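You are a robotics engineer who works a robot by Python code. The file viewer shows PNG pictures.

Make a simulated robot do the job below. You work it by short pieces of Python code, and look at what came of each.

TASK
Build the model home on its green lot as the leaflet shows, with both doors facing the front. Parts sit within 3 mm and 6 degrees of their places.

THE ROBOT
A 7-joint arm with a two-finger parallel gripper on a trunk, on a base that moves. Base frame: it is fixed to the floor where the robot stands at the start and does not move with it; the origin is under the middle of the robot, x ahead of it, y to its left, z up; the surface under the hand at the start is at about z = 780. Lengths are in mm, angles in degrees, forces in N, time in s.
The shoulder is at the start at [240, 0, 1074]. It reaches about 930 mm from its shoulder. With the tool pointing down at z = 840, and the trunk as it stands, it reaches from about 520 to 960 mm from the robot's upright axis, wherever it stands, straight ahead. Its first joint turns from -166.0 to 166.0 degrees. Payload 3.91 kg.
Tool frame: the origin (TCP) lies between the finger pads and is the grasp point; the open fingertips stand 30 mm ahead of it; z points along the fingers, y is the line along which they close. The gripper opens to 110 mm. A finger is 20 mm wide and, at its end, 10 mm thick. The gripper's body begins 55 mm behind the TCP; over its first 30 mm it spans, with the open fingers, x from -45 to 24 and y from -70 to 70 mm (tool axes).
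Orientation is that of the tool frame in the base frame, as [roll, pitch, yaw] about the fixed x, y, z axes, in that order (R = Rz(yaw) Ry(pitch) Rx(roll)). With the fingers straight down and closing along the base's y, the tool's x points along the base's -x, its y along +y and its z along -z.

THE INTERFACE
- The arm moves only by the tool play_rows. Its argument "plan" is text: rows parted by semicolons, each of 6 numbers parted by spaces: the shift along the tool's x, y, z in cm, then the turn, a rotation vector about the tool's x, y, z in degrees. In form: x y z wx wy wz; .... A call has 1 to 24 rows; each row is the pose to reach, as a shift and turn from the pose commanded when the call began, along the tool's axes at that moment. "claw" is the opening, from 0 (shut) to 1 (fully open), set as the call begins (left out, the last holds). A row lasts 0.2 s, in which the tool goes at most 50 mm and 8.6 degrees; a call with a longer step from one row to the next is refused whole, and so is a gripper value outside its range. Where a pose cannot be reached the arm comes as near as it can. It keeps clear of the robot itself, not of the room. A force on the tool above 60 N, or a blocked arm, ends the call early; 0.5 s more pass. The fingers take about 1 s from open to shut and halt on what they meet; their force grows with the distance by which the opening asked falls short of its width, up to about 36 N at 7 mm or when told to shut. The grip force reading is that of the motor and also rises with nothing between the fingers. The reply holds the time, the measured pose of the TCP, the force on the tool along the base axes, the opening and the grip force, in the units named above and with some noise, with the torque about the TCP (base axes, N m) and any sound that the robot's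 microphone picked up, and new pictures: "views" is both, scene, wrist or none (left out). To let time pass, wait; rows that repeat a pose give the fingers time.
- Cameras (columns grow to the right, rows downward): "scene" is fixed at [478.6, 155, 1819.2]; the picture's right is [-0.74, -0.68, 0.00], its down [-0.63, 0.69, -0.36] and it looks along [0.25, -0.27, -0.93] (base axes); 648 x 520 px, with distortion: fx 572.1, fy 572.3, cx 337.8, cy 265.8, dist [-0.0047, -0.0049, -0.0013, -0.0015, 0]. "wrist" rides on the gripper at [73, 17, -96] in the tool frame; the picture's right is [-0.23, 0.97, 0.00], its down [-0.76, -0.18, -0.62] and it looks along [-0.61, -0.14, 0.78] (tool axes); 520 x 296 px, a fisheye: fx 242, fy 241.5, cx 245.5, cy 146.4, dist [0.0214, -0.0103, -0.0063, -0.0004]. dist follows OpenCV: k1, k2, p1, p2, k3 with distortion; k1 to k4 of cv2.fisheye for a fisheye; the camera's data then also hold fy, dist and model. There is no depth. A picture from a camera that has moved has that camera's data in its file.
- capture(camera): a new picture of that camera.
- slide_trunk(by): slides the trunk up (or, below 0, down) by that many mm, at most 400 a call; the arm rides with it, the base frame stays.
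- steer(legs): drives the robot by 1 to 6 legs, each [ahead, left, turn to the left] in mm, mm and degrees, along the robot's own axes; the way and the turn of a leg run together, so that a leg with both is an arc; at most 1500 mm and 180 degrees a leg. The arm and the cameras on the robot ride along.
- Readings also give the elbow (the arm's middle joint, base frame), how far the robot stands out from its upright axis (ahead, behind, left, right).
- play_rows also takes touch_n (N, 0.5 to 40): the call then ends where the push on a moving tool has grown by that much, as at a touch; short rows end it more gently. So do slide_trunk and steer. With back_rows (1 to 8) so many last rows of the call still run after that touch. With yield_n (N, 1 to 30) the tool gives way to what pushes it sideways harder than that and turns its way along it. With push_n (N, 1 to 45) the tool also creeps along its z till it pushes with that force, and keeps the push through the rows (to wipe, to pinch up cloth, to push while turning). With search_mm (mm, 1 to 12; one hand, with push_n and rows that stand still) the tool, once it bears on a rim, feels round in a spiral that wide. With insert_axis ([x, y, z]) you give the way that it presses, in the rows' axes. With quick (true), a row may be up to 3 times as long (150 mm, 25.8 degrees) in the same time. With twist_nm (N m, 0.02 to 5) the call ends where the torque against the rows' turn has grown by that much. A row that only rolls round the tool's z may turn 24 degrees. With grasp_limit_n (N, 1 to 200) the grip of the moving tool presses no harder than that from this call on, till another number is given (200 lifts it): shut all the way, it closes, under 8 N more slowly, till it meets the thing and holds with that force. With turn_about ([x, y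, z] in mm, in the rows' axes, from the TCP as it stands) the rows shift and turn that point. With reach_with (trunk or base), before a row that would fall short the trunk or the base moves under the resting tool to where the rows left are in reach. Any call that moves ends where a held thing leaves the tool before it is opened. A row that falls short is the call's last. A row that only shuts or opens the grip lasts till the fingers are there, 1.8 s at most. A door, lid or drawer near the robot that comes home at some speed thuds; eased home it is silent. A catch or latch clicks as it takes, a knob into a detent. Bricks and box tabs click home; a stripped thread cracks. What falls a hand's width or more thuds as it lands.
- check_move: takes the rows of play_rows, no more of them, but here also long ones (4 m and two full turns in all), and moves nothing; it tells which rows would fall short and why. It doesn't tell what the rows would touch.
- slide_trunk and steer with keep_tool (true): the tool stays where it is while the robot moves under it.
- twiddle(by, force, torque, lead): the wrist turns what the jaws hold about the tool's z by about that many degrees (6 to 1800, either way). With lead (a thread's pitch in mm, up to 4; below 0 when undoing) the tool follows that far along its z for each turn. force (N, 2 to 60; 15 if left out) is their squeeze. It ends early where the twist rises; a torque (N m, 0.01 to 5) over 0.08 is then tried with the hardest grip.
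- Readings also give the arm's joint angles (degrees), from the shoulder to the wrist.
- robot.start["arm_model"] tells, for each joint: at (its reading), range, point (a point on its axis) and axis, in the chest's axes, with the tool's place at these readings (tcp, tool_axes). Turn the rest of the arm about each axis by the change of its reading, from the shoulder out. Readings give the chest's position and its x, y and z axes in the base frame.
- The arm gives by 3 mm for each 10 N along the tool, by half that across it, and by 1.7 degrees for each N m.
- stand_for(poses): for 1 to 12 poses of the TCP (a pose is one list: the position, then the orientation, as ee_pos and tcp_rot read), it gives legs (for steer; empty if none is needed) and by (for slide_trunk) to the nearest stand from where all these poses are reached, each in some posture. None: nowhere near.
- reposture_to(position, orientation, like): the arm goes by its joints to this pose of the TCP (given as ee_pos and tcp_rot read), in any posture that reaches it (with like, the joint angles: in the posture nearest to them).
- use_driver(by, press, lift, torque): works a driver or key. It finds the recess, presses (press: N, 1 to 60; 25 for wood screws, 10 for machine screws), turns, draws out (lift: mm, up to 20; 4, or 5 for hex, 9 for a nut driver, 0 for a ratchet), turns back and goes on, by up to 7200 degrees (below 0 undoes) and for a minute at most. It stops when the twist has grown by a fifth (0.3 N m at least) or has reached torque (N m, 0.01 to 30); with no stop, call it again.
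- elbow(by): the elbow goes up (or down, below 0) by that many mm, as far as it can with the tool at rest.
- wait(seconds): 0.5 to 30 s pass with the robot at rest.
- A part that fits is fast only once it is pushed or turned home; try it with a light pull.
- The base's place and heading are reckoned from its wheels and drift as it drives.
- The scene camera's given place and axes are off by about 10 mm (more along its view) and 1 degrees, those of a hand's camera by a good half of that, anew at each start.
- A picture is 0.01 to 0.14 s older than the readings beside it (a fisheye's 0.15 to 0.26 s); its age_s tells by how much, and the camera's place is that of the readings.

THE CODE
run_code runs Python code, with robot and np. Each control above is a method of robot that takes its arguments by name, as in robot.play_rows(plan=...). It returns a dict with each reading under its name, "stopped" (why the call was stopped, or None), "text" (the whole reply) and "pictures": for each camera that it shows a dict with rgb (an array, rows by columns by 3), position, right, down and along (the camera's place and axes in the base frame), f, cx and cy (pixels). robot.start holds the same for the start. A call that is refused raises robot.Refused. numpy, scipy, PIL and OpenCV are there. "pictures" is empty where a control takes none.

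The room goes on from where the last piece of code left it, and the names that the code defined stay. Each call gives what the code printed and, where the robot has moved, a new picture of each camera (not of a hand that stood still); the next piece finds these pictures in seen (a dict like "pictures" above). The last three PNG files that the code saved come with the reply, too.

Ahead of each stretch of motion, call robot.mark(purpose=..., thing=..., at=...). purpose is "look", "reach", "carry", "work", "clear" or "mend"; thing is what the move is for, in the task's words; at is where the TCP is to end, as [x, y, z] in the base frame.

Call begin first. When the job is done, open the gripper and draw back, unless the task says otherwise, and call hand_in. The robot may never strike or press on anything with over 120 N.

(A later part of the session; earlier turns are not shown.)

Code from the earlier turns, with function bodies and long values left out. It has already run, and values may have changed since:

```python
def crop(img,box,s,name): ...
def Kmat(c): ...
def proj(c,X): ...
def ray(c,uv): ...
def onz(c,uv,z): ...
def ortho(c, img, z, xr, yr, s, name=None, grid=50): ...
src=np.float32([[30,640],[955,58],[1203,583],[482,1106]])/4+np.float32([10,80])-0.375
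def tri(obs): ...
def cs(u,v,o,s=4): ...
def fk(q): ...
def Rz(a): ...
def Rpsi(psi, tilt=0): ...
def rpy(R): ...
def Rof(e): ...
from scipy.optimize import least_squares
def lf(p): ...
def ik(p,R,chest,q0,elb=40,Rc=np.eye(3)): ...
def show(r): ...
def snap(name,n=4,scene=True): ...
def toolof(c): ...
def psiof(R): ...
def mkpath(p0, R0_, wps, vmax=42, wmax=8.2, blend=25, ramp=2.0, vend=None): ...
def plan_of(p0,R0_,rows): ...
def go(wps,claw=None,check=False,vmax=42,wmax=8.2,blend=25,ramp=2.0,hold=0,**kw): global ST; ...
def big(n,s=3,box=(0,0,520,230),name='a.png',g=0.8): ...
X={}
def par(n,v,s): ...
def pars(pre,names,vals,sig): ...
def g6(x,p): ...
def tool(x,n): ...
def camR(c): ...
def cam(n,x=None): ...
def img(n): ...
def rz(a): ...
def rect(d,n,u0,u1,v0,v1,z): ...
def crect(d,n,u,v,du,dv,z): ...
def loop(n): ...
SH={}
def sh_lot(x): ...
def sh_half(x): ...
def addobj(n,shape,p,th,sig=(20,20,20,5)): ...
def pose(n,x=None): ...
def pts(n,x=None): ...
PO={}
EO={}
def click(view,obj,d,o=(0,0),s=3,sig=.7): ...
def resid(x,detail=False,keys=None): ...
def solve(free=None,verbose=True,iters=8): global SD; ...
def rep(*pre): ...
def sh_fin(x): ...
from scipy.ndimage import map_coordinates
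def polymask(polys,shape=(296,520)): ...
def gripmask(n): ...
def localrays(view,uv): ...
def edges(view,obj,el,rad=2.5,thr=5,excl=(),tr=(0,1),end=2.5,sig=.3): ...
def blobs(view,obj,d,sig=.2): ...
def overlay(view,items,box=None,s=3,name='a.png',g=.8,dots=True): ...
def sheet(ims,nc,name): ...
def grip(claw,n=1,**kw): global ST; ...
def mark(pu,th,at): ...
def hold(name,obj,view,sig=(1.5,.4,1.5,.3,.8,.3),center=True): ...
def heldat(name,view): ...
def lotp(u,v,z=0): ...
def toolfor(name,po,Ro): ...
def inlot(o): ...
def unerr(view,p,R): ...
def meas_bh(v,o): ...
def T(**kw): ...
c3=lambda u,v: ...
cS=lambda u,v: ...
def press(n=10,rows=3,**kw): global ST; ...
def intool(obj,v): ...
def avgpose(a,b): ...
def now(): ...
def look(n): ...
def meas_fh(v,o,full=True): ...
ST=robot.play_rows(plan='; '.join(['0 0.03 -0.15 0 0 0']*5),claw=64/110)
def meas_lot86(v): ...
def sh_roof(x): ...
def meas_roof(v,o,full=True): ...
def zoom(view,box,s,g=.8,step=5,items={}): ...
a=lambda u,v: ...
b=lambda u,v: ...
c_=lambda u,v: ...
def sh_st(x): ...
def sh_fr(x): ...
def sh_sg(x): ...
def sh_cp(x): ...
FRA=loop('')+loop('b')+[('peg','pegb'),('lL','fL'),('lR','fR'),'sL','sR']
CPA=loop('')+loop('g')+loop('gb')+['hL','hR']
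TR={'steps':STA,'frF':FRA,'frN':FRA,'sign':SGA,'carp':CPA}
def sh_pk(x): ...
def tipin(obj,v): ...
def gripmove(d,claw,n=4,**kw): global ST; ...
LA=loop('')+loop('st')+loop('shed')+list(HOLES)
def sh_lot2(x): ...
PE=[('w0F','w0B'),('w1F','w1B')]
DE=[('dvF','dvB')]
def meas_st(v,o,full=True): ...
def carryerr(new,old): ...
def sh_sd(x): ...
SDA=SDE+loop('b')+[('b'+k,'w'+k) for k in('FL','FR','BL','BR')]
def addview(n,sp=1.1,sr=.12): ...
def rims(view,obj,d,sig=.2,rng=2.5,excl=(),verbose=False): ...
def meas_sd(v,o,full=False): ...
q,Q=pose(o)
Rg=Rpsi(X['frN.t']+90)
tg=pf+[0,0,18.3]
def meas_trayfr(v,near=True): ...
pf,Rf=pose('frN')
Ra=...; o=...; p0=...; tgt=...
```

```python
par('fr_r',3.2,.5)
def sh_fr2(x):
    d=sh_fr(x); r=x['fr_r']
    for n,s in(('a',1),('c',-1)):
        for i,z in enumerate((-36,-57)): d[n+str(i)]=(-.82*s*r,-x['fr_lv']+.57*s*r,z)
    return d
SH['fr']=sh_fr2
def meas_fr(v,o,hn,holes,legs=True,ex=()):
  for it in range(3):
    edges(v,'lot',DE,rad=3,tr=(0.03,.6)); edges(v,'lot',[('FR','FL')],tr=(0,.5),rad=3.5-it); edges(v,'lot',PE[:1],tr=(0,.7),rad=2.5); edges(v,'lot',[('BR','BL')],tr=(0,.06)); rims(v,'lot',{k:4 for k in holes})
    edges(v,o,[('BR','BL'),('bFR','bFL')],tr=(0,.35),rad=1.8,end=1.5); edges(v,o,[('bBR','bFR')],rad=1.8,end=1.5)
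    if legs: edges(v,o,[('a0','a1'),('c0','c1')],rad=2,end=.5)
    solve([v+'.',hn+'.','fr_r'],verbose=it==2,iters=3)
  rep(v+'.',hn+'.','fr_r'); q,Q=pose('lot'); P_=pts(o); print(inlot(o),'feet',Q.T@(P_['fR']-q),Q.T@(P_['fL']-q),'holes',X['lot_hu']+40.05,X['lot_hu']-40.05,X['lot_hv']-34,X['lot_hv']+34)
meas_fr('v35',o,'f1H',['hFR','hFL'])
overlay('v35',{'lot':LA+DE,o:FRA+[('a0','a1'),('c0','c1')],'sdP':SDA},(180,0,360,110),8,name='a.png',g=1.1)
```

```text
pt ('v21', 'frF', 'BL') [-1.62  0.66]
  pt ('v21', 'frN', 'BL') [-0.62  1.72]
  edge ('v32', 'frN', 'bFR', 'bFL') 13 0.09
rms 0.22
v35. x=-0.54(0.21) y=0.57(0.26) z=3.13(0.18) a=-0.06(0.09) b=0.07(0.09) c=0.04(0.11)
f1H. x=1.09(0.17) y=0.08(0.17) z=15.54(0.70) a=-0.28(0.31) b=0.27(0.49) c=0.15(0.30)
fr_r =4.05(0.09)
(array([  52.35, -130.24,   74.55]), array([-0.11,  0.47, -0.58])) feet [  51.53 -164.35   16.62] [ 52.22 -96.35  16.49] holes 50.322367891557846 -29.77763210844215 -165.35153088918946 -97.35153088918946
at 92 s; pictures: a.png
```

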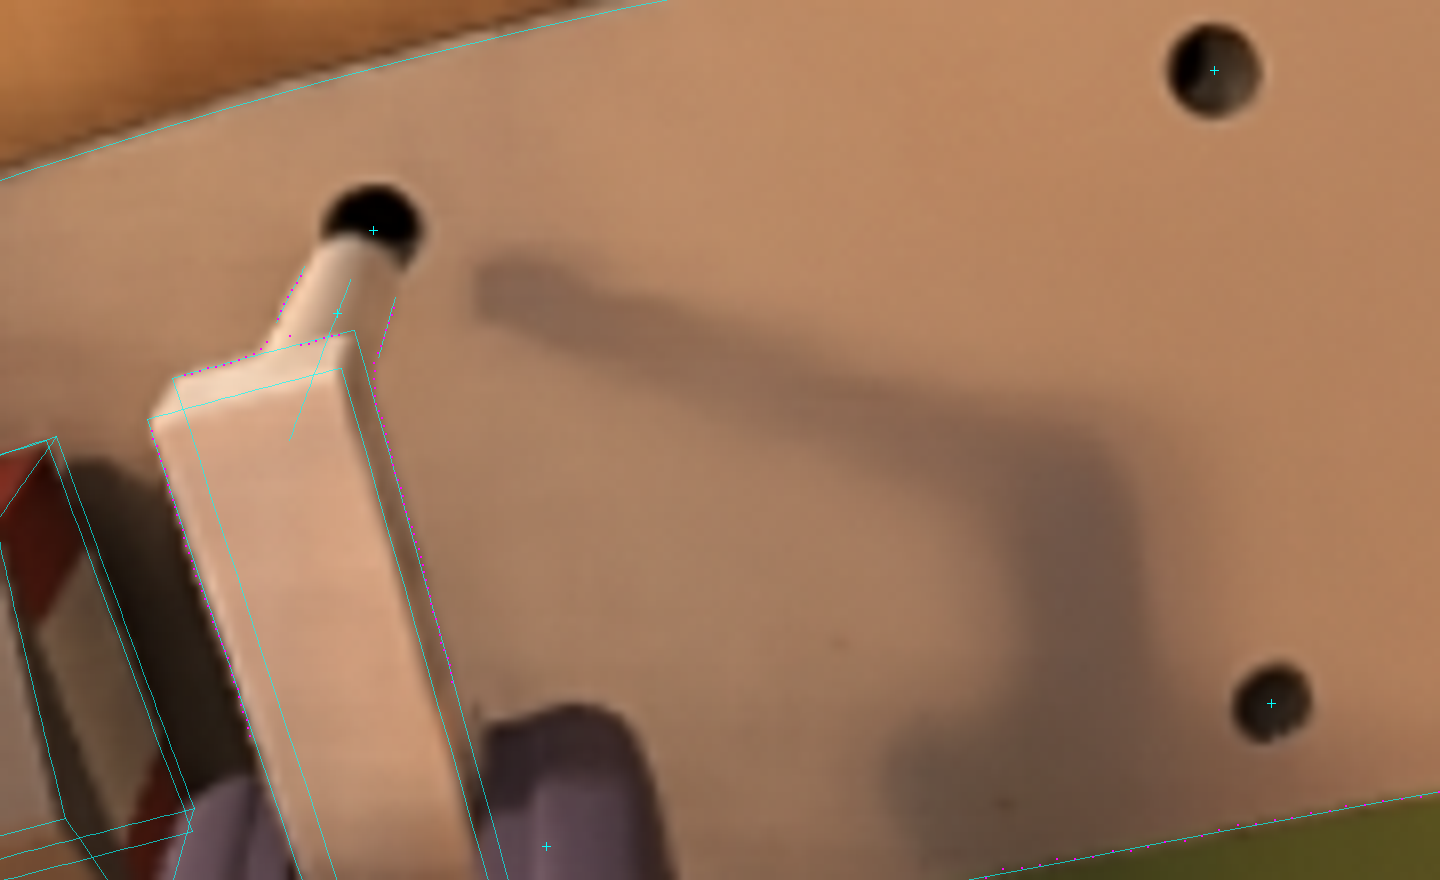

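```python
import inspect
def meas_fr(v,o,hn,holes,legs=True):
  for it in range(3):
    edges(v,'lot',DE,rad=3,tr=(0.03,.6)); edges(v,'lot',[('FR','FL')],tr=(0,.5),rad=3.5-it); edges(v,'lot',PE[:1],tr=(0,.7),rad=2.5); edges(v,'lot',[('BR','BL')],tr=(0,.05)); rims(v,'lot',{k:4.75 for k in holes})
    edges(v,o,[('BR','BL'),('bFR','bFL')],tr=(0,.35),rad=1.8,end=1.5); edges(v,o,[('bBR','bFR')],rad=1.8,end=1.5)
    if legs: edges(v,o,[('a0','a1'),('c0','c1')],rad=2,end=.5)
    solve([v+'.',hn+'.'],verbose=it==2,iters=3)
  rep(v+'.',hn+'.'); q,Q=pose('lot'); P_=pts(o); print(inlot(o),'feet',Q.T@(P_['fR']-q),Q.T@(P_['fL']-q),'holes %.1f %.1f %.1f %.1f'%(X['lot_hu']+40.05,X['lot_hu']-40.05,X['lot_hv']-34,X['lot_hv']+34))
meas_fr('v35',o,'f1H',['hFR','hFL'])
go([unerr('v35',*tgt(66))],vmax=6)
look('v36'); o=heldat('f1H','v36'); carryerr('v36','v35'); meas_fr('v36',o,'f1H',['hFR','hFL'])
e=inlot(o)[0]-[X['lot_hu']+40.05,X['lot_hv'],66]
if np.abs(e).max()<2.2:
    go([unerr('v36',*tgt(63)),unerr('v36',*tgt(40))],vmax=3.5,blend=1,touch_n=6)
    look('v37'); o=heldat('f1H','v37'); carryerr('v37','v36'); meas_fr('v37',o,'f1H',['hFR','hFL'],False)
    overlay('v37',{'lot':LA+DE,o:FRA},(140,0,400,140),6,name='a.png',g=1.)
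```

```text
rms 0.18
v35. x=-0.32(0.21) y=0.40(0.26) z=3.05(0.18) a=-0.02(0.09) b=0.12(0.09) c=0.04(0.11)
f1H. x=1.09(0.17) y=0.08(0.17) z=15.54(0.69) a=-0.28(0.28) b=0.27(0.43) c=0.15(0.29)
(array([  52.57, -130.39,   74.46]), array([-0.08,  0.52, -0.58])) feet [  51.7  -164.46   16.51] [ 52.38 -96.46  16.42] holes 50.3 -29.8 -165.4 -97.4
t 93.5 pos [758.0, -38.3, 880.3] rot [-179.4, 0.1, -92.9] F [-0.1, 0.0, -0.4] T [-0.01, -0.01, 0.04] w 11.2 ff 17.4 
 q [-73.2, 100.0, 94.2, 119.4, 83.7, 81.1, 47.5] chest [244.5, -140.3, 1074.3] base [103.3, -141.3, 0.2] stopped None
  joints allow a turn about the tool's z of [120.0, -220.0]
 rows 4 now [758.51 -38.36 880.75] psi 87.12 err [0.82 0.33 1.14] [-0.08 -0.23  0.31]
rms 0.21
v36. x=0.16(0.20) y=-0.30(0.30) z=-0.32(0.18) a=0.03(0.10) b=0.21(0.08) c=-0.29(0.12)
f1H. x=1.14(0.15) y=0.14(0.16) z=15.25(0.63) a=-0.22(0.26) b=0.29(0.38) c=0.17(0.25)
(array([  51.62, -131.7 ,   64.07]), array([-0.05, -0.2 , -0.04])) feet [  51.8  -165.75    6.1 ] [ 51.85 -97.75   6.04] holes 50.3 -29.8 -165.4 -97.4
t 95.8 pos [757.3, -39.1, 863.5] rot [-179.5, 0.1, -92.9] F [0.3, 0.5, 0.6] T [0.0, 0.01, -0.03] w 11.2 ff 16.9 
 q [-73.1, 99.0, 96.1, 119.6, 85.6, 79.9, 47.2] chest [244.3, -140.3, 1074.2] base [103.3, -141.3, 0.2] stopped stopped in row 9: the force on the tool changed by as much as was asked; the commanded pose now lies on the row's line, as far along as the tool got
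  joints allow a turn about the tool's z of [120.0, -220.0]
  stopped in row 9 the force on the tool changed by as much as was asked; the commanded pose now lies on the row's line, as far along as the tool got
 rows 10 now [756.71 -39.17 863.52] psi 87.15 err [-0.58 -1.21  6.84] [-0.03 -0.13 -0.02]
rms 0.21
v37. x=0.47(0.17) y=0.08(0.27) z=-0.46(0.15) a=0.04(0.10) b=0.20(0.08) c=0.03(0.12)
f1H. x=1.17(0.14) y=0.16(0.15) z=15.02(0.59) a=-0.24(0.25) b=0.33(0.37) c=0.18(0.23)
(array([  50.12, -132.24,   46.93]), array([-0.06, -0.13,  0.29])) feet [  50.43 -166.3   -11.03] [ 50.08 -98.3  -11.11] holes 50.3 -29.8 -165.4 -97.4
at 96 s; pictures: scene, wrist, a.png
```

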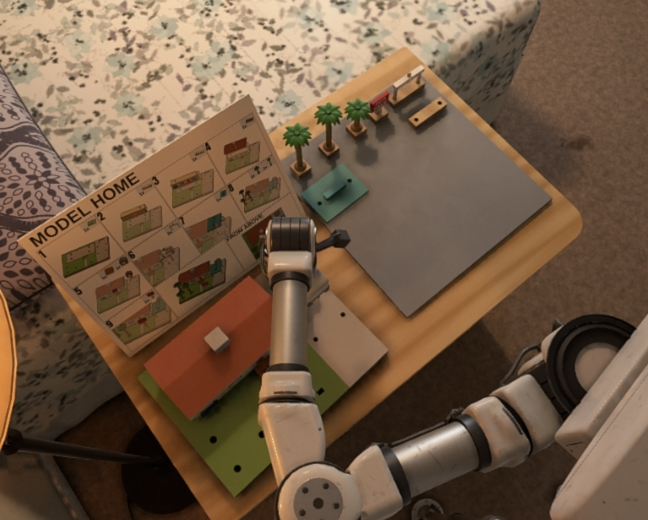

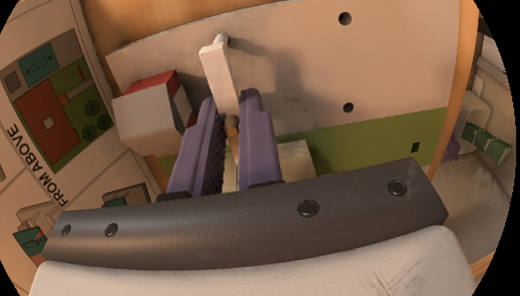

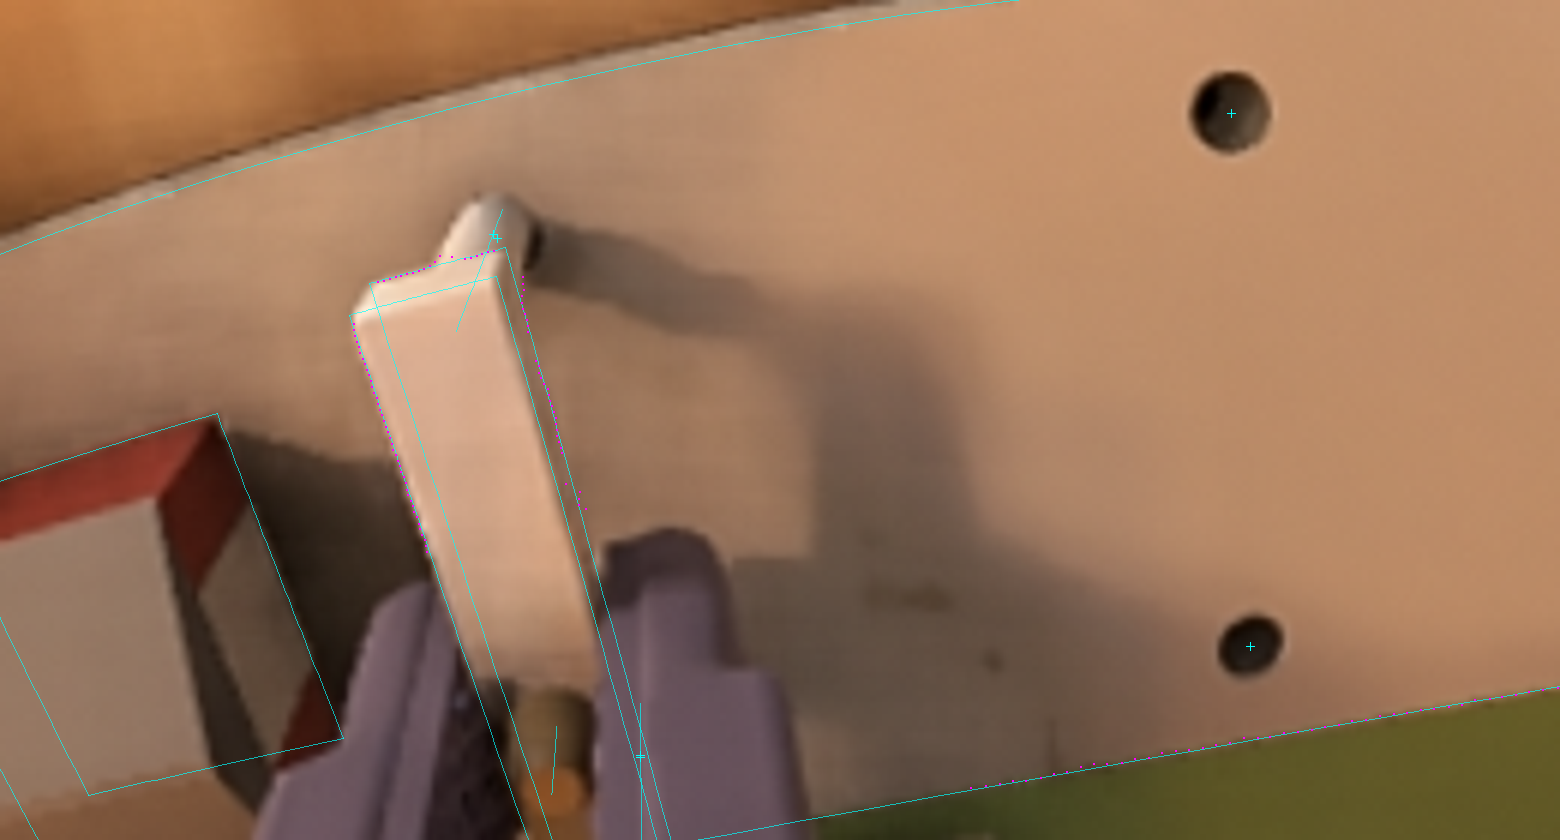

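```python
q,Q=pose(o); addobj('f1P','fr',q,X['lot.t'])
p0,Ra=now()
mark('clear','first carport frame',p0+[0,0,50])
grip(29/110)
pf,Rf=pose('frF'); Rg=Rpsi(X['frF.t']+90); tg=pf+[0,0,17.3]
mark('reach','second carport frame',tg)
go([(p0+[0,0,55],Ra),(tg+[0,0,58],Rg),(tg+[0,0,28],Rg)],blend=22)
look('v38')
def meas_far(v):
    for it in range(3):
        edges(v,'frF',[('FL','BL'),('BL','BR'),('bBR','bFR'),('bFR','bFL')],rad=[5,3,1.7][it],end=1.5); solve([v+'.'],verbose=it==2,iters=4)
    rep(v+'.'); print(tipin('frF',v))
meas_far('v38')
overlay('v38',{k:TR[k] for k in('frF','sign')},(100,0,400,200),5,name='a.png',g=1.1)
```

```text
t 96.7 pos [756.0, -38.8, 863.4] rot [-179.5, 0.1, -92.9] F [0.9, -0.2, -0.1] T [-0.03, -0.01, -0.01] w 29.2 ff 0.0 
 q [-73.1, 99.0, 96.1, 119.8, 85.6, 79.9, 47.0] chest [244.4, -140.2, 1074.3] base [103.3, -141.3, 0.2] stopped None
  mean force [0.3, 0.3, 0.1]
  joints allow a turn about the tool's z of [120.0, -220.0]
t 100.6 pos [919.0, -530.2, 890.7] rot [179.5, -0.1, -97.3] F [0.1, 0.8, 0.5] T [0.01, -0.02, 0.01] w 29.2 ff 0.0 
 q [13.3, 95.3, 98.7, 42.2, 79.6, 88.4, 42.4] chest [244.4, -140.3, 1074.3] base [103.3, -141.3, 0.2] stopped None
  joints allow a turn about the tool's z of [130.0, -210.0]
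 rows 17 now [ 919.58 -529.83  890.88] psi 82.80 err [-1.68  0.57 -1.69] [0.02 0.4  0.11]
rms 0.27
v38. x=-0.74(0.14) y=-0.75(0.16) z=0.06(0.30) a=0.00(0.12) b=-0.00(0.12) c=-0.06(0.17)
[-2.59 -0.51 13.37]
at 101 s; pictures: scene, wrist, a.png
```

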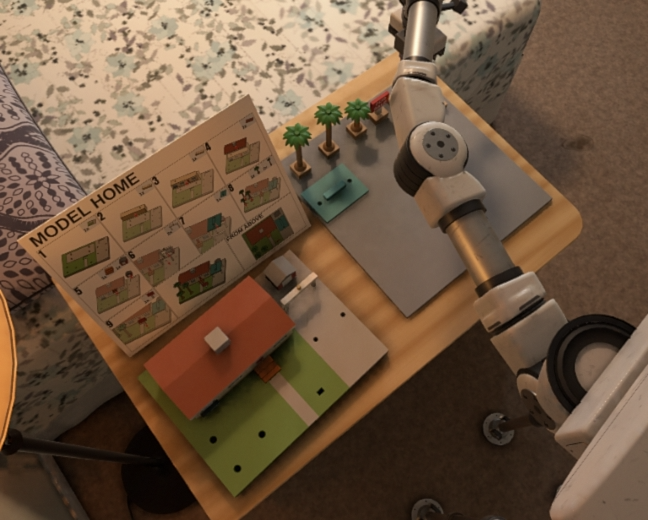

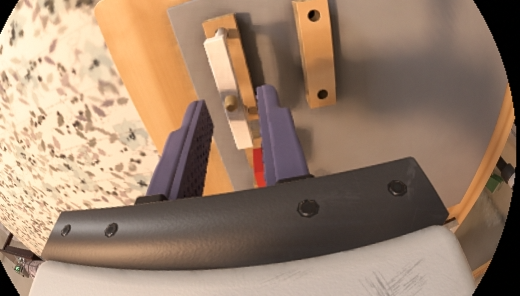

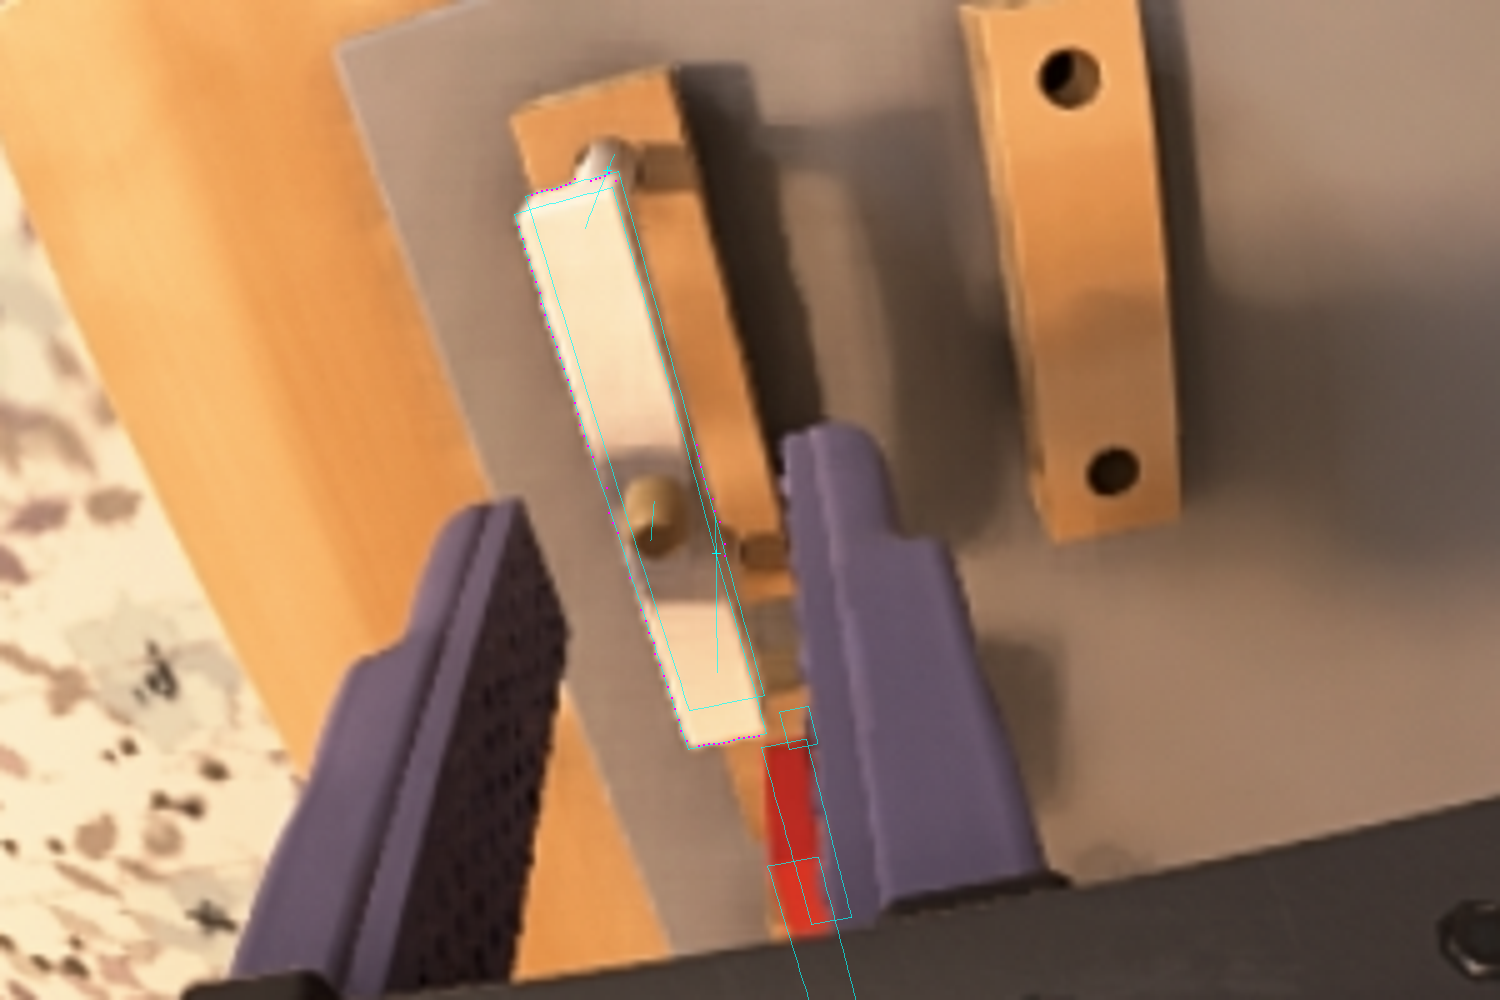

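```python
pf,Rf=pose('frF')
go([unerr('v38',pf+[0,0,17.3],Rg)],vmax=12)
look('v39'); meas_far('v39'); t=tipin('frF','v39')
gripmove(Rf@[-t[0]*.8,0,0],0,grasp_limit_n=18)
hold('f2H','frF','v39',sig=(1,.3,1,.4,1,.4))
if not ST['stopped'] and 9<ST['gripper_width']<14:
    tgt=lambda z:toolfor('f2H',lotp(X['lot_hu']-40.05,X['lot_hv'],z),rz(X['lot.t']))
    p,R=tgt(71); p0,Ra=now()
    mark('carry','second carport frame',tgt(47)[0])
    go([(p0+[0,0,85],Ra),(p+[0,0,22],R),(p,R)],blend=25,vmax=38,ramp=3)
    look('v40'); o=heldat('f2H','v40')
    overlay('v40',{'lot':LA+DE,o:FRA,'sdP':SDA,'f1P':FRA},name='a.png')
```

```text
t 101.9 pos [923.4, -531.0, 863.9] rot [-179.7, 0.0, -97.6] F [0.2, 0.4, 0.6] T [0.01, 0.04, -0.01] w 29.2 ff 0.0 
 q [13.5, 93.2, 99.6, 41.7, 80.8, 85.9, 43.1] chest [244.5, -140.3, 1074.3] base [103.3, -141.3, 0.2] stopped None
  joints allow a turn about the tool's z of [130.0, -210.0]
 rows 5 now [ 923.73 -530.95  864.61] psi 82.39 err [ 1.73 -1.3   0.11] [ 0.02 -0.29 -0.37]
rms 0.27
v39. x=-0.75(0.10) y=0.40(0.11) z=0.85(0.23) a=0.02(0.12) b=-0.01(0.12) c=-0.07(0.16)
[  1.88   0.11 -12.1 ]
t 103.1 pos [921.0, -530.1, 864.6] rot [-179.8, 0.0, -97.3] F [-0.6, 0.2, -0.7] T [0.0, 0.01, 0.01] w 11.2 ff 15.9 
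 q [12.9, 93.4, 99.6, 43.2, 80.8, 85.8, 42.0] chest [244.4, -140.3, 1074.3] base [103.3, -141.3, 0.2] stopped None
  mean force [-0.45, -0.03, 0.1]
  joints allow a turn about the tool's z of [130.0, -210.0]
t 107.7 pos [677.8, -32.5, 890.6] rot [179.9, 0.0, -93.5] F [-0.2, -0.1, -1.0] T [0.01, -0.02, -0.03] w 11.1 ff 16.3 
 q [-84.5, 101.0, 91.0, 133.0, 82.5, 81.9, 45.7] chest [244.4, -140.2, 1074.3] base [103.3, -141.3, 0.2] stopped None
  joints allow a turn about the tool's z of [120.0, -180.0]
 rows 21 now [677.97 -32.67 890.45] psi 86.49 err [0.62 1.99 0.15] [-0.04  0.05 -0.21]
at 108 s; pictures: scene, wrist, a.png
```

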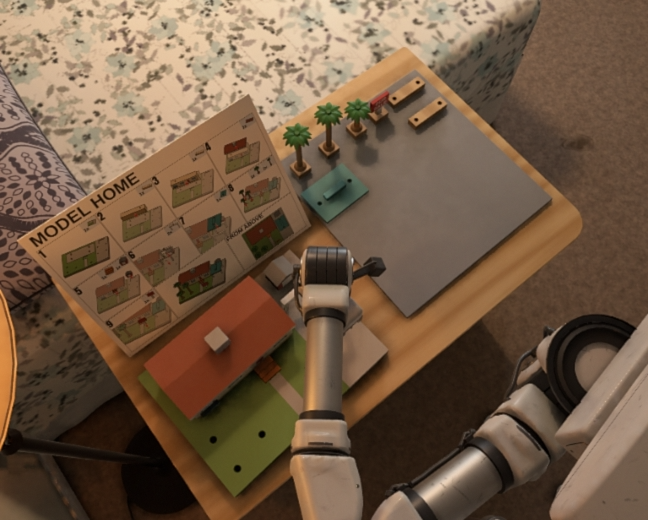

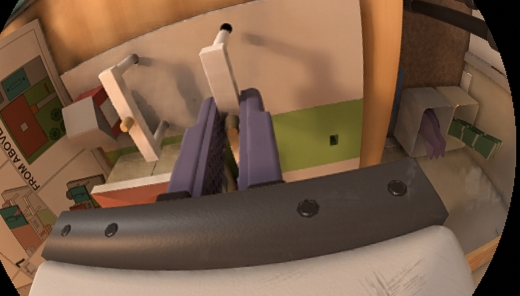

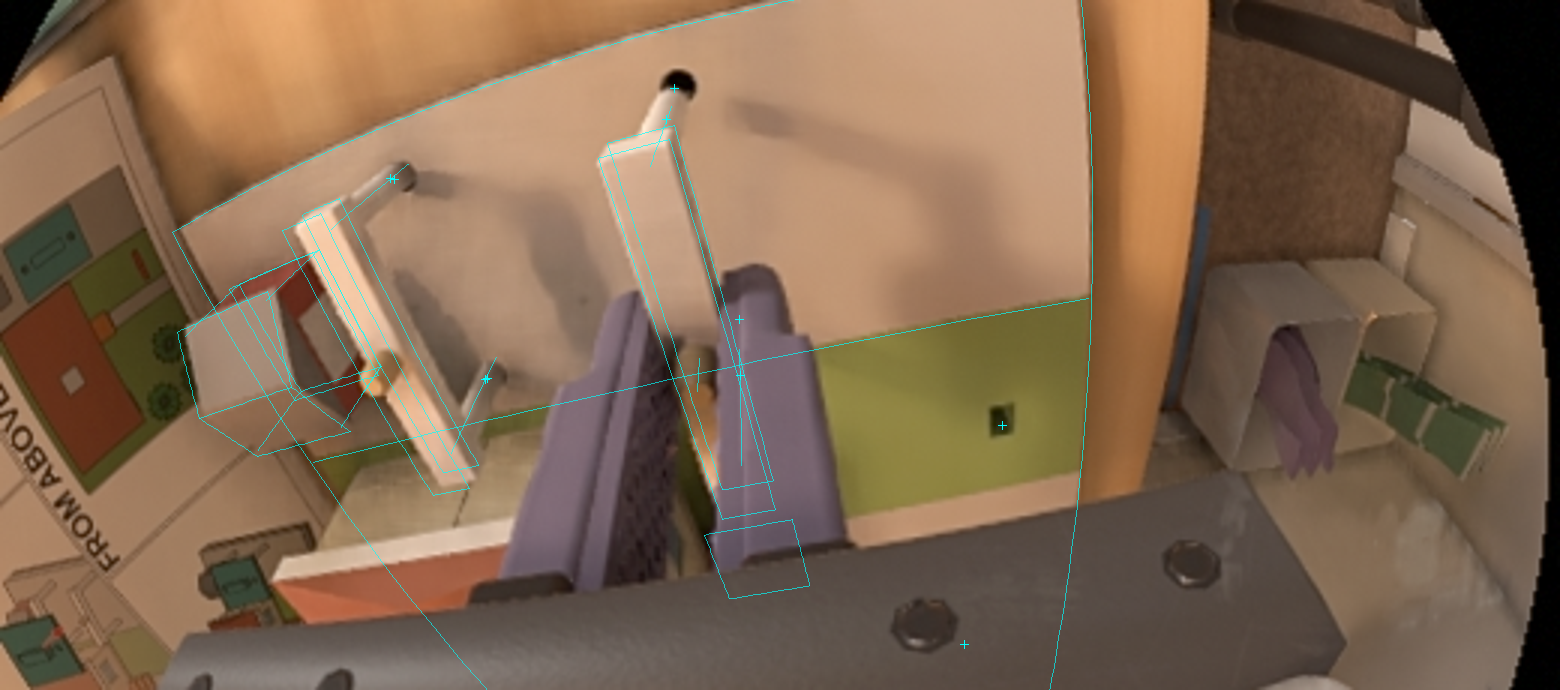

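```python
SDP=[('eBR','eFR'),('eFR','rF'),('rB','eBR'),('eBL','rB')]
for v in('v35','v36','v37'): edges(v,'sdP',SDP,rad=2.5)
edges('S:v38','sdP',[('eFL','eBL'),('eBL','rB'),('rB','eBR'),('eBR','eFR')],rad=1.5,thr=3)
solve(['sdP.'],iters=4); print(inlot('sdP'))
def rimpart(view,obj,k,r,a0,a1,sig=.25):
    I=img(view).astype(float)[...,:2].mean(2); c=cam(view); p=pts(obj)[k]; Ro=pose(obj)[1]
    an=np.radians(np.arange(a0,a1+1,8)); D=np.c_[np.cos(an),np.sin(an),0*an]@Ro.T; e=.6
    def samp(Q):
        q=proj(c,Q); return map_coordinates(I,[q[...,1],q[...,0]],order=1,mode='nearest')
    g=np.arange(-3,3.01,.1); A,B=np.meshgrid(g,g); C=p+np.stack([A,B,0*A],-1)@Ro.T
    sc=np.sqrt(np.clip(samp(C[:,:,None]+D*(r+e))-samp(C[:,:,None]+D*(r-e)),0,None)).mean(-1); w=np.clip(sc-sc.max()*.97,0,None)
    pc=(C*w[...,None]).sum((0,1))/w.sum(); PO[(view,obj,k)]=(proj(c,pc),sig); return Ro.T@(pc-p)
def meas_fr2(v,o,hn,legs=True,rim=False):
  for it in range(3):
    edges(v,'lot',DE,rad=3,tr=(0.03,.6)); edges(v,'lot',[('FR','FL')],tr=(0,.5),rad=3.5-it); edges(v,'lot',PE[:1],tr=(0,.7),rad=2.5); edges(v,'lot',[('BR','BL')],tr=(0,.06),rad=3); edges(v,'sdP',SDP,rad=4-it)
    edges(v,'lot',loop('sg'),rad=2.5,end=1)
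    if rim: rimpart(v,'lot','hFR',4.75,-190,-20)
    edges(v,o,[('BR','BL'),('bFR','bFL')],tr=(0,.35),rad=1.8,end=1.5); edges(v,o,[('bBR','bFR')],rad=1.8,end=1.5)
    if legs: edges(v,o,[('a0','a1'),('c0','c1')],rad=2,end=.5)
    solve([v+'.',hn+'.','lot_nU','lot_nV'],verbose=it==2,iters=3)
  rep(v+'.',hn+'.','lot_n'); q,Q=pose('lot'); P_=pts(o); print(inlot(o),'feet',Q.T@(P_['fR']-q),Q.T@(P_['fL']-q),'holes %.1f %.1f %.1f'%(X['lot_hu']-40.05,X['lot_hv']-34,X['lot_hv']+34))
meas_fr2('v40',o,'f2H',rim=True)
overlay('v40',{'lot':LA+DE+loop('sg'),o:FRA,'sdP':SDA,'f1P':FRA},(50,0,370,180),5,name='a.png',g=1)
```

```text
rms 0.26
(array([ 105.42, -131.85,   -3.84]), array([0.  , 0.  , 0.06]))
  pt ('start', 'lot', 'FR') [-1.91  0.21]
rms 0.19
v40. x=0.56(0.21) y=-0.21(0.18) z=2.91(0.13) a=-0.07(0.09) b=0.03(0.08) c=-0.04(0.05)
f2H. x=0.29(0.17) y=-0.04(0.17) z=16.73(0.71) a=-0.24(0.28) b=0.56(0.44) c=-0.04(0.30)
lot_n u=-105.01(0.00) v=-40.20(0.00) U=8.54(0.23) V=12.74(0.29)
(array([ -28.7 , -129.74,   75.52]), array([-0.68,  0.32, -0.21])) feet [ -29.14 -164.42   17.93] [-28.9  -96.43  17.12] holes -29.8 -165.4 -97.4
at 108 s; pictures: a.png
```

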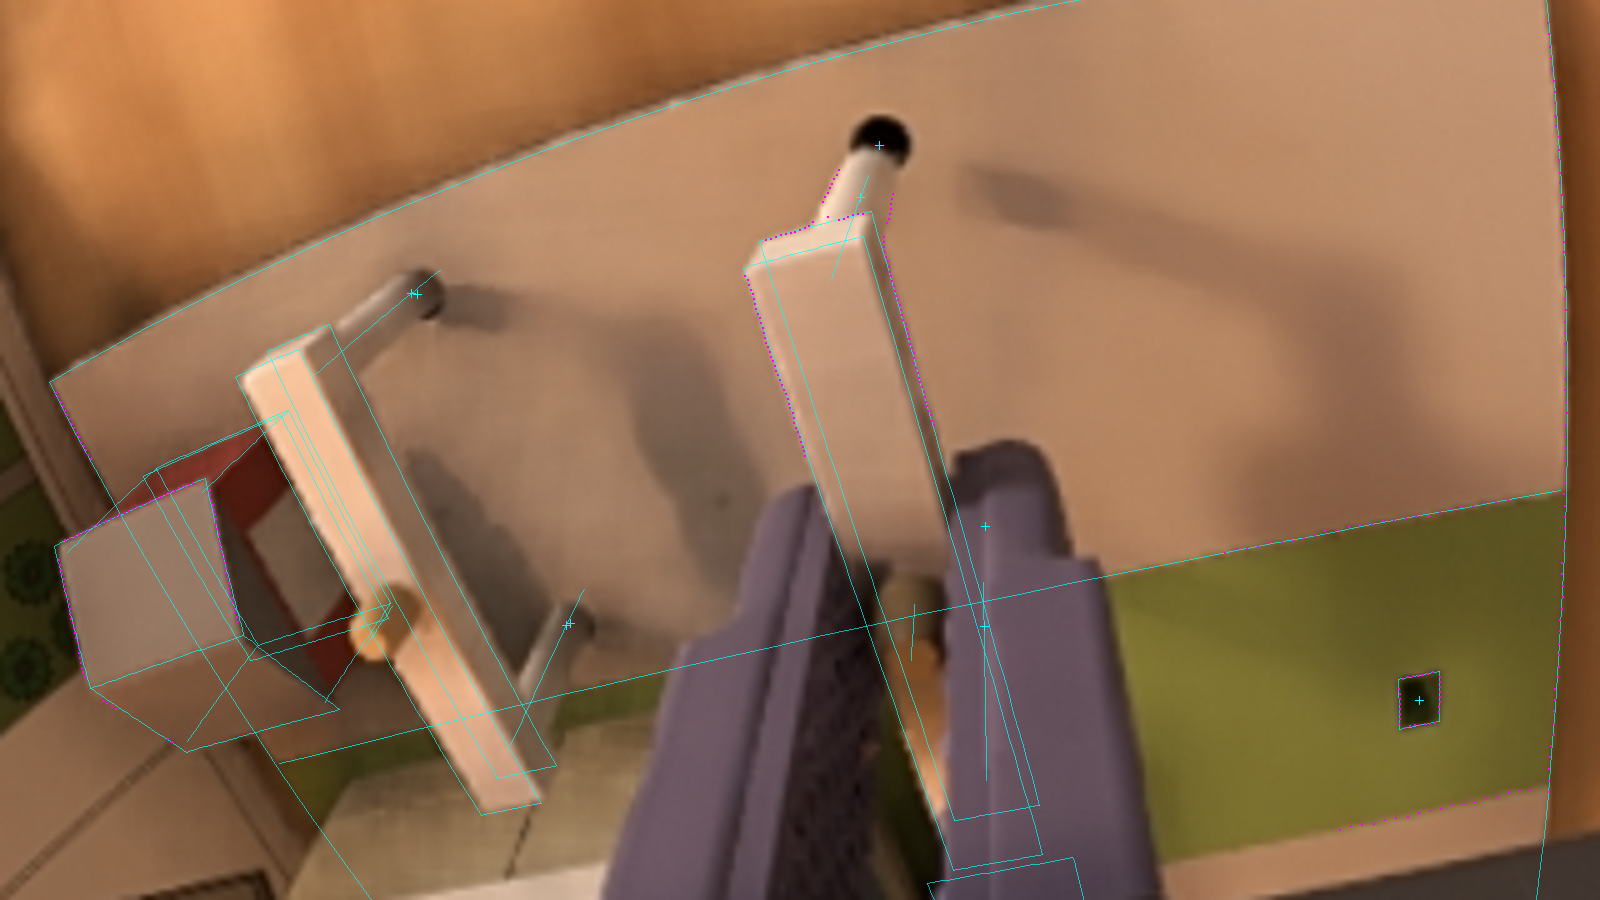

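```python
go([unerr('v40',*tgt(66))],vmax=6)
look('v41'); o=heldat('f2H','v41'); meas_fr2('v41',o,'f2H')
e=inlot(o)[0]-[X['lot_hu']-40.05,X['lot_hv'],66]
if np.abs(e).max()<2.5:
    go([unerr('v41',*tgt(62.5)),unerr('v41',*tgt(40))],vmax=3.5,blend=1,touch_n=6)
    look('v42'); o=heldat('f2H','v42'); meas_fr2('v42',o,'f2H',False)
    overlay('v42',{'lot':LA+DE,o:FRA,'f1P':FRA},(50,0,370,190),5,name='a.png',g=1.)
```

```text
t 108.9 pos [677.0, -35.0, 879.7] rot [-179.8, 0.4, -93.0] F [-0.2, 0.2, -0.3] T [-0.02, 0.01, 0.02] w 11.1 ff 16.5 
 q [-84.1, 100.6, 92.5, 133.7, 84.4, 81.0, 44.2] chest [244.5, -140.3, 1074.3] base [103.3, -141.3, 0.2] stopped None
  joints allow a turn about the tool's z of [120.0, -210.0]
 rows 4 now [676.96 -35.69 880.09] psi 86.98 err [ 0.27 -1.27 -0.84] [-0.3   0.02  0.27]
  pt ('start', 'lot', 'FR') [-1.91  0.21]
rms 0.19
v41. x=-0.03(0.27) y=0.98(0.18) z=0.75(0.13) a=-0.05(0.09) b=-0.04(0.10) c=0.01(0.07)
f2H. x=0.36(0.15) y=0.02(0.16) z=16.43(0.64) a=-0.17(0.26) b=0.52(0.38) c=-0.06(0.26)
lot_n u=-105.01(0.00) v=-40.20(0.00) U=8.58(0.17) V=12.77(0.21)
(array([ -30.12, -131.6 ,   63.3 ]), array([-0.23, -0.14,  0.35])) feet [ -29.78 -165.83    5.44] [-30.19 -97.83   5.16] holes -29.8 -165.4 -97.4
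at 109 s; pictures: scene, wrist
```

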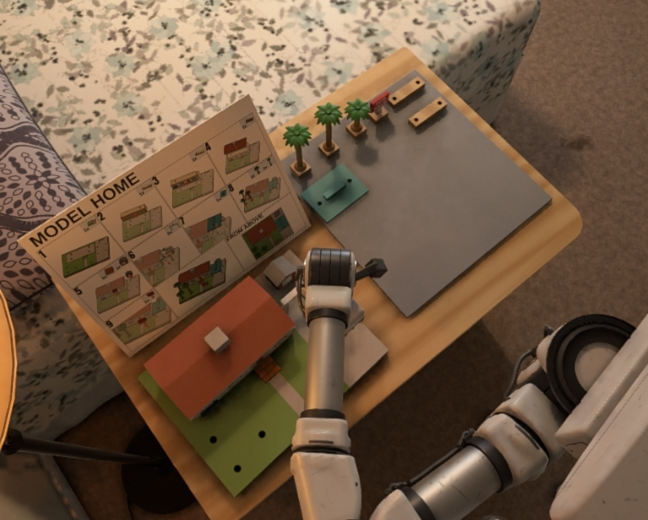

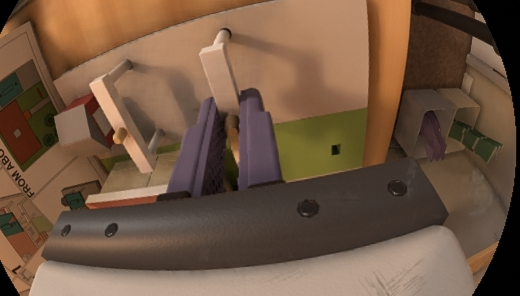

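```python
p0,Ra=now()
go([(p0+[.1,.3,-23],Ra)],vmax=3.5,touch_n=6)
look('v42'); o=heldat('f2H','v42'); meas_fr2('v42',o,'f2H',False)
overlay('v42',{'lot':LA+DE,o:FRA,'f1P':FRA},(50,0,370,190),5,name='a.png',g=1.)
# leaflet and its prop near the carport roof
print('leaflet corner',T(S=cs(1203,583,(10,80)),v16=c3(1290,232),v2=c3(457,315)))
print('prop',T(v16=c3(1247,515),v2=c3(211,385)))
s=least_squares(lambda p:(proj(cam('S'),lf(p)-[0,0,3])-src).ravel(),[900,250,-8,60,420,300]); LF=lf(s.x)-[0,0,3]; print(s.x,LF)
rep('carp.','cp_')
sheet([zoom('v16',(330,60,430,155),8,items={'carp':CPA}),zoom('v18',(365,100,475,195),7.2,items={'carp':CPA})],2,'b.png')
```

```text
t 111.0 pos [676.4, -32.2, 863.6] rot [-179.8, 0.4, -93.0] F [-0.7, -0.3, 1.0] T [-0.01, 0.06, 0.01] w 11.1 ff 15.6 
 q [-83.8, 99.6, 95.0, 133.5, 86.9, 79.9, 44.0] chest [244.4, -140.3, 1074.2] base [103.3, -141.3, 0.2] stopped stopped in row 8: the force on the tool changed by as much as was asked; the commanded pose now lies on the row's line, as far along as the tool got
  joints allow a turn about the tool's z of [120.0, -210.0]
  stopped in row 8 the force on the tool changed by as much as was asked; the commanded pose now lies on the row's line, as far along as the tool got
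 rows 9 now [676.94 -32.8  864.2 ] psi 86.99 err [-0.12  2.59  7.11] [0.02 0.03 0.01]
  pt ('start', 'lot', 'FR') [-1.91  0.21]
rms 0.19
v42. x=-0.25(0.24) y=-0.84(0.17) z=-0.37(0.12) a=-0.13(0.09) b=-0.02(0.09) c=-0.12(0.07)
f2H. x=0.43(0.14) y=0.09(0.14) z=16.05(0.60) a=-0.21(0.26) b=0.65(0.38) c=-0.03(0.24)
lot_n u=-105.01(0.00) v=-40.20(0.00) U=8.75(0.14) V=12.76(0.20)
(array([ -30.5 , -130.64,   46.67]), array([-0.42, -0.05,  0.2 ])) feet [ -30.34 -165.06  -11.08] [-30.58 -97.06 -11.57] holes -29.8 -165.4 -97.4
leaflet corner (array([ 851.94, -163.15,  782.45]), [array([-0.1, -0.4]), array([-0.2,  0.1]), array([0.6, 0.1])])
prop (array([1026.96, -189.74,  788.56]), [array([-0.1,  0.9]), array([ 0.8, -0.2])])
[905.56 252.43  -7.54  59.91 418.44 299.98] [[1054.67  232.69 1041.55]
 [ 999.72 -182.13 1041.55]
 [ 850.61 -162.38  782.  ]
 [ 905.56  252.43  782.  ]]
carp. x=866.08(0.00) y=-247.22(0.00) z=790.90(0.00) t=-5.82(0.00)
cp_ U=83.59(0.00) V=112.13(0.00) t=4.66(0.00) hv=38.69(0.00) gU=10.99(0.00) gV=51.12(0.00) gh=10.09(0.00)
at 111 s; pictures: scene, wrist, a.png, b.png
```

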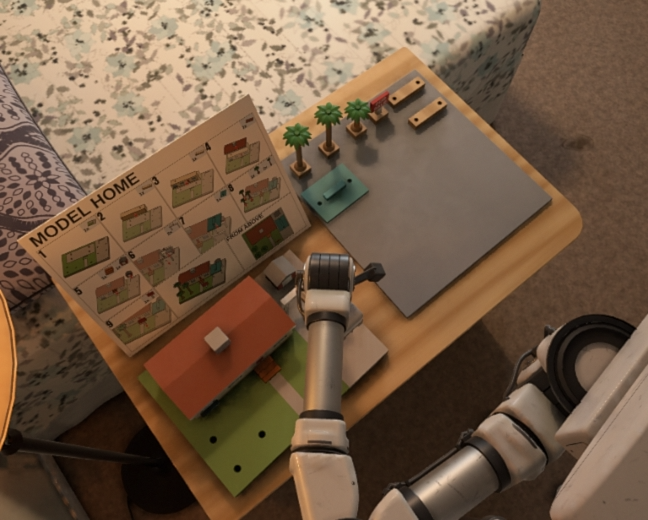

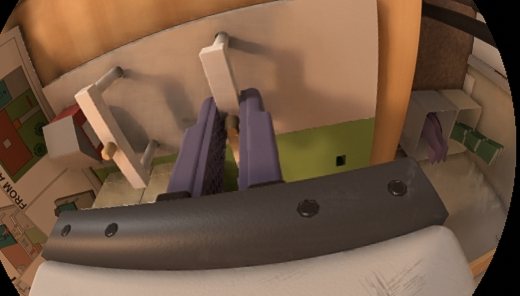

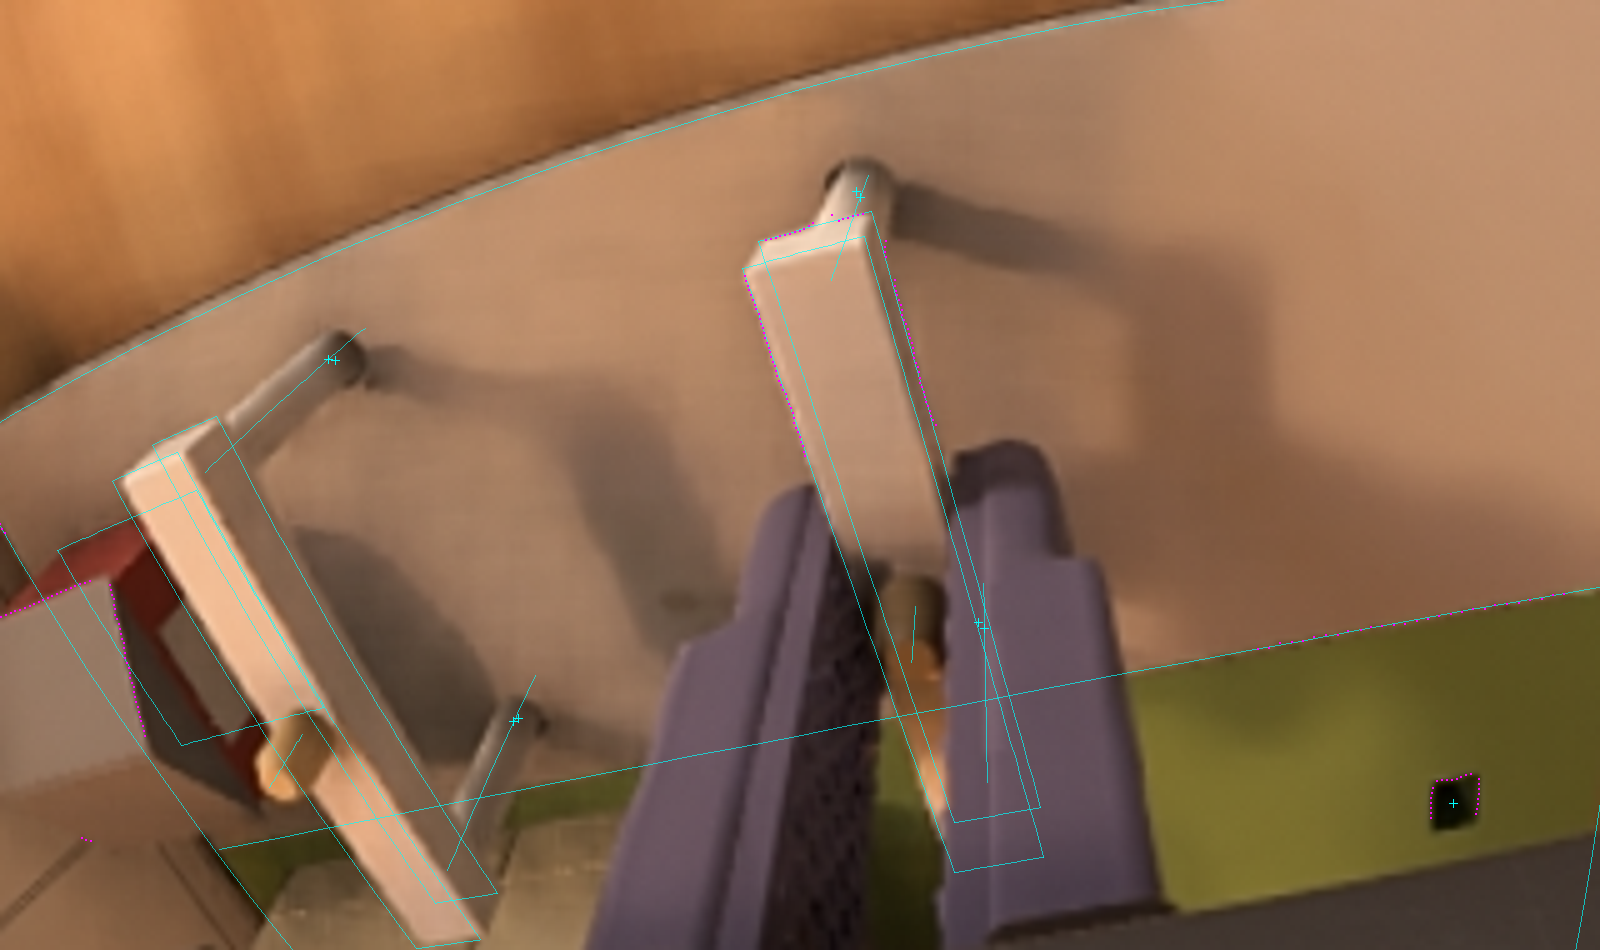

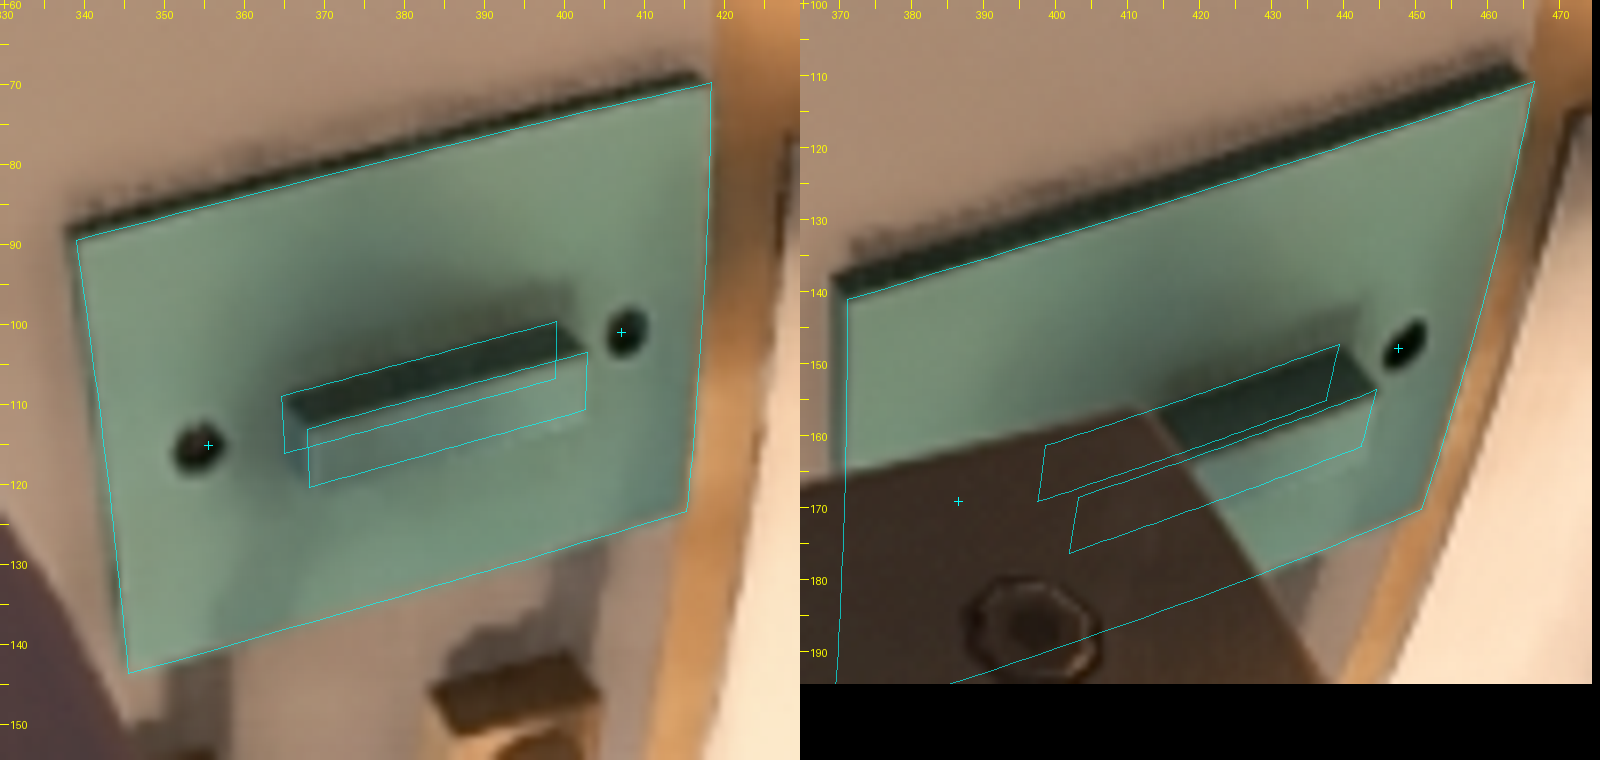

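```python
q,Q=pose(o); addobj('f2P','fr',q,X['lot.t'])
for k in [k for k in PO if k[1]=='carp' and k[2][0]=='h']: PO.pop(k)
par('cp_hv',40,.3)
p0,Ra=now()
mark('clear','second carport frame',p0+[0,0,50])
grip(29/110)
pc,Rc=pose('carp'); Rg=Rpsi(X['carp.t'],12); tg=pc+[0,0,4]-Rg@[0,0,30.3]
mark('reach','carport roof',tg)
go([(p0+[0,0,52],Ra),(tg-Rg@[0,0,95],Rg),(tg-Rg@[0,0,32],Rg)],blend=22,claw=68/110)
look('v43')
overlay('v43',{'carp':CPA},name='a.png')
zoom('S:v43',(255,245,365,355),9,items={'f1P':loop(''),'f2P':loop('')}).save('b.png')
```

```text
t 111.7 pos [676.9, -32.2, 863.7] rot [-179.8, 0.4, -93.0] F [0.4, -0.8, 0.4] T [0.01, -0.03, 0.01] w 29.2 ff 0.0 
 q [-83.7, 99.6, 95.0, 133.5, 86.8, 79.9, 44.0] chest [244.4, -140.3, 1074.3] base [103.3, -141.3, 0.2] stopped None
  mean force [-0.24, 0.03, 0.48]
  joints allow a turn about the tool's z of [120.0, -210.0]
t 115.5 pos [851.3, -250.7, 853.1] rot [179.7, 12.1, 174.0] F [-0.3, 0.4, -0.6] T [0.0, 0.02, -0.01] w 68.2 ff 0.0 
 q [-40.6, 96.4, 97.7, 108.5, 97.4, 75.3, 116.6] chest [244.4, -140.2, 1074.3] base [103.3, -141.3, 0.2] stopped None
  joints allow a turn about the tool's z of [50.0, -300.0]
 rows 17 now [ 851.71 -251.63  853.3 ] psi -5.93 err [-1.49 -5.72 -2.54] [ 0.2  -0.2  -0.11]
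at 116 s; pictures: scene, wrist, a.png, b.png
```

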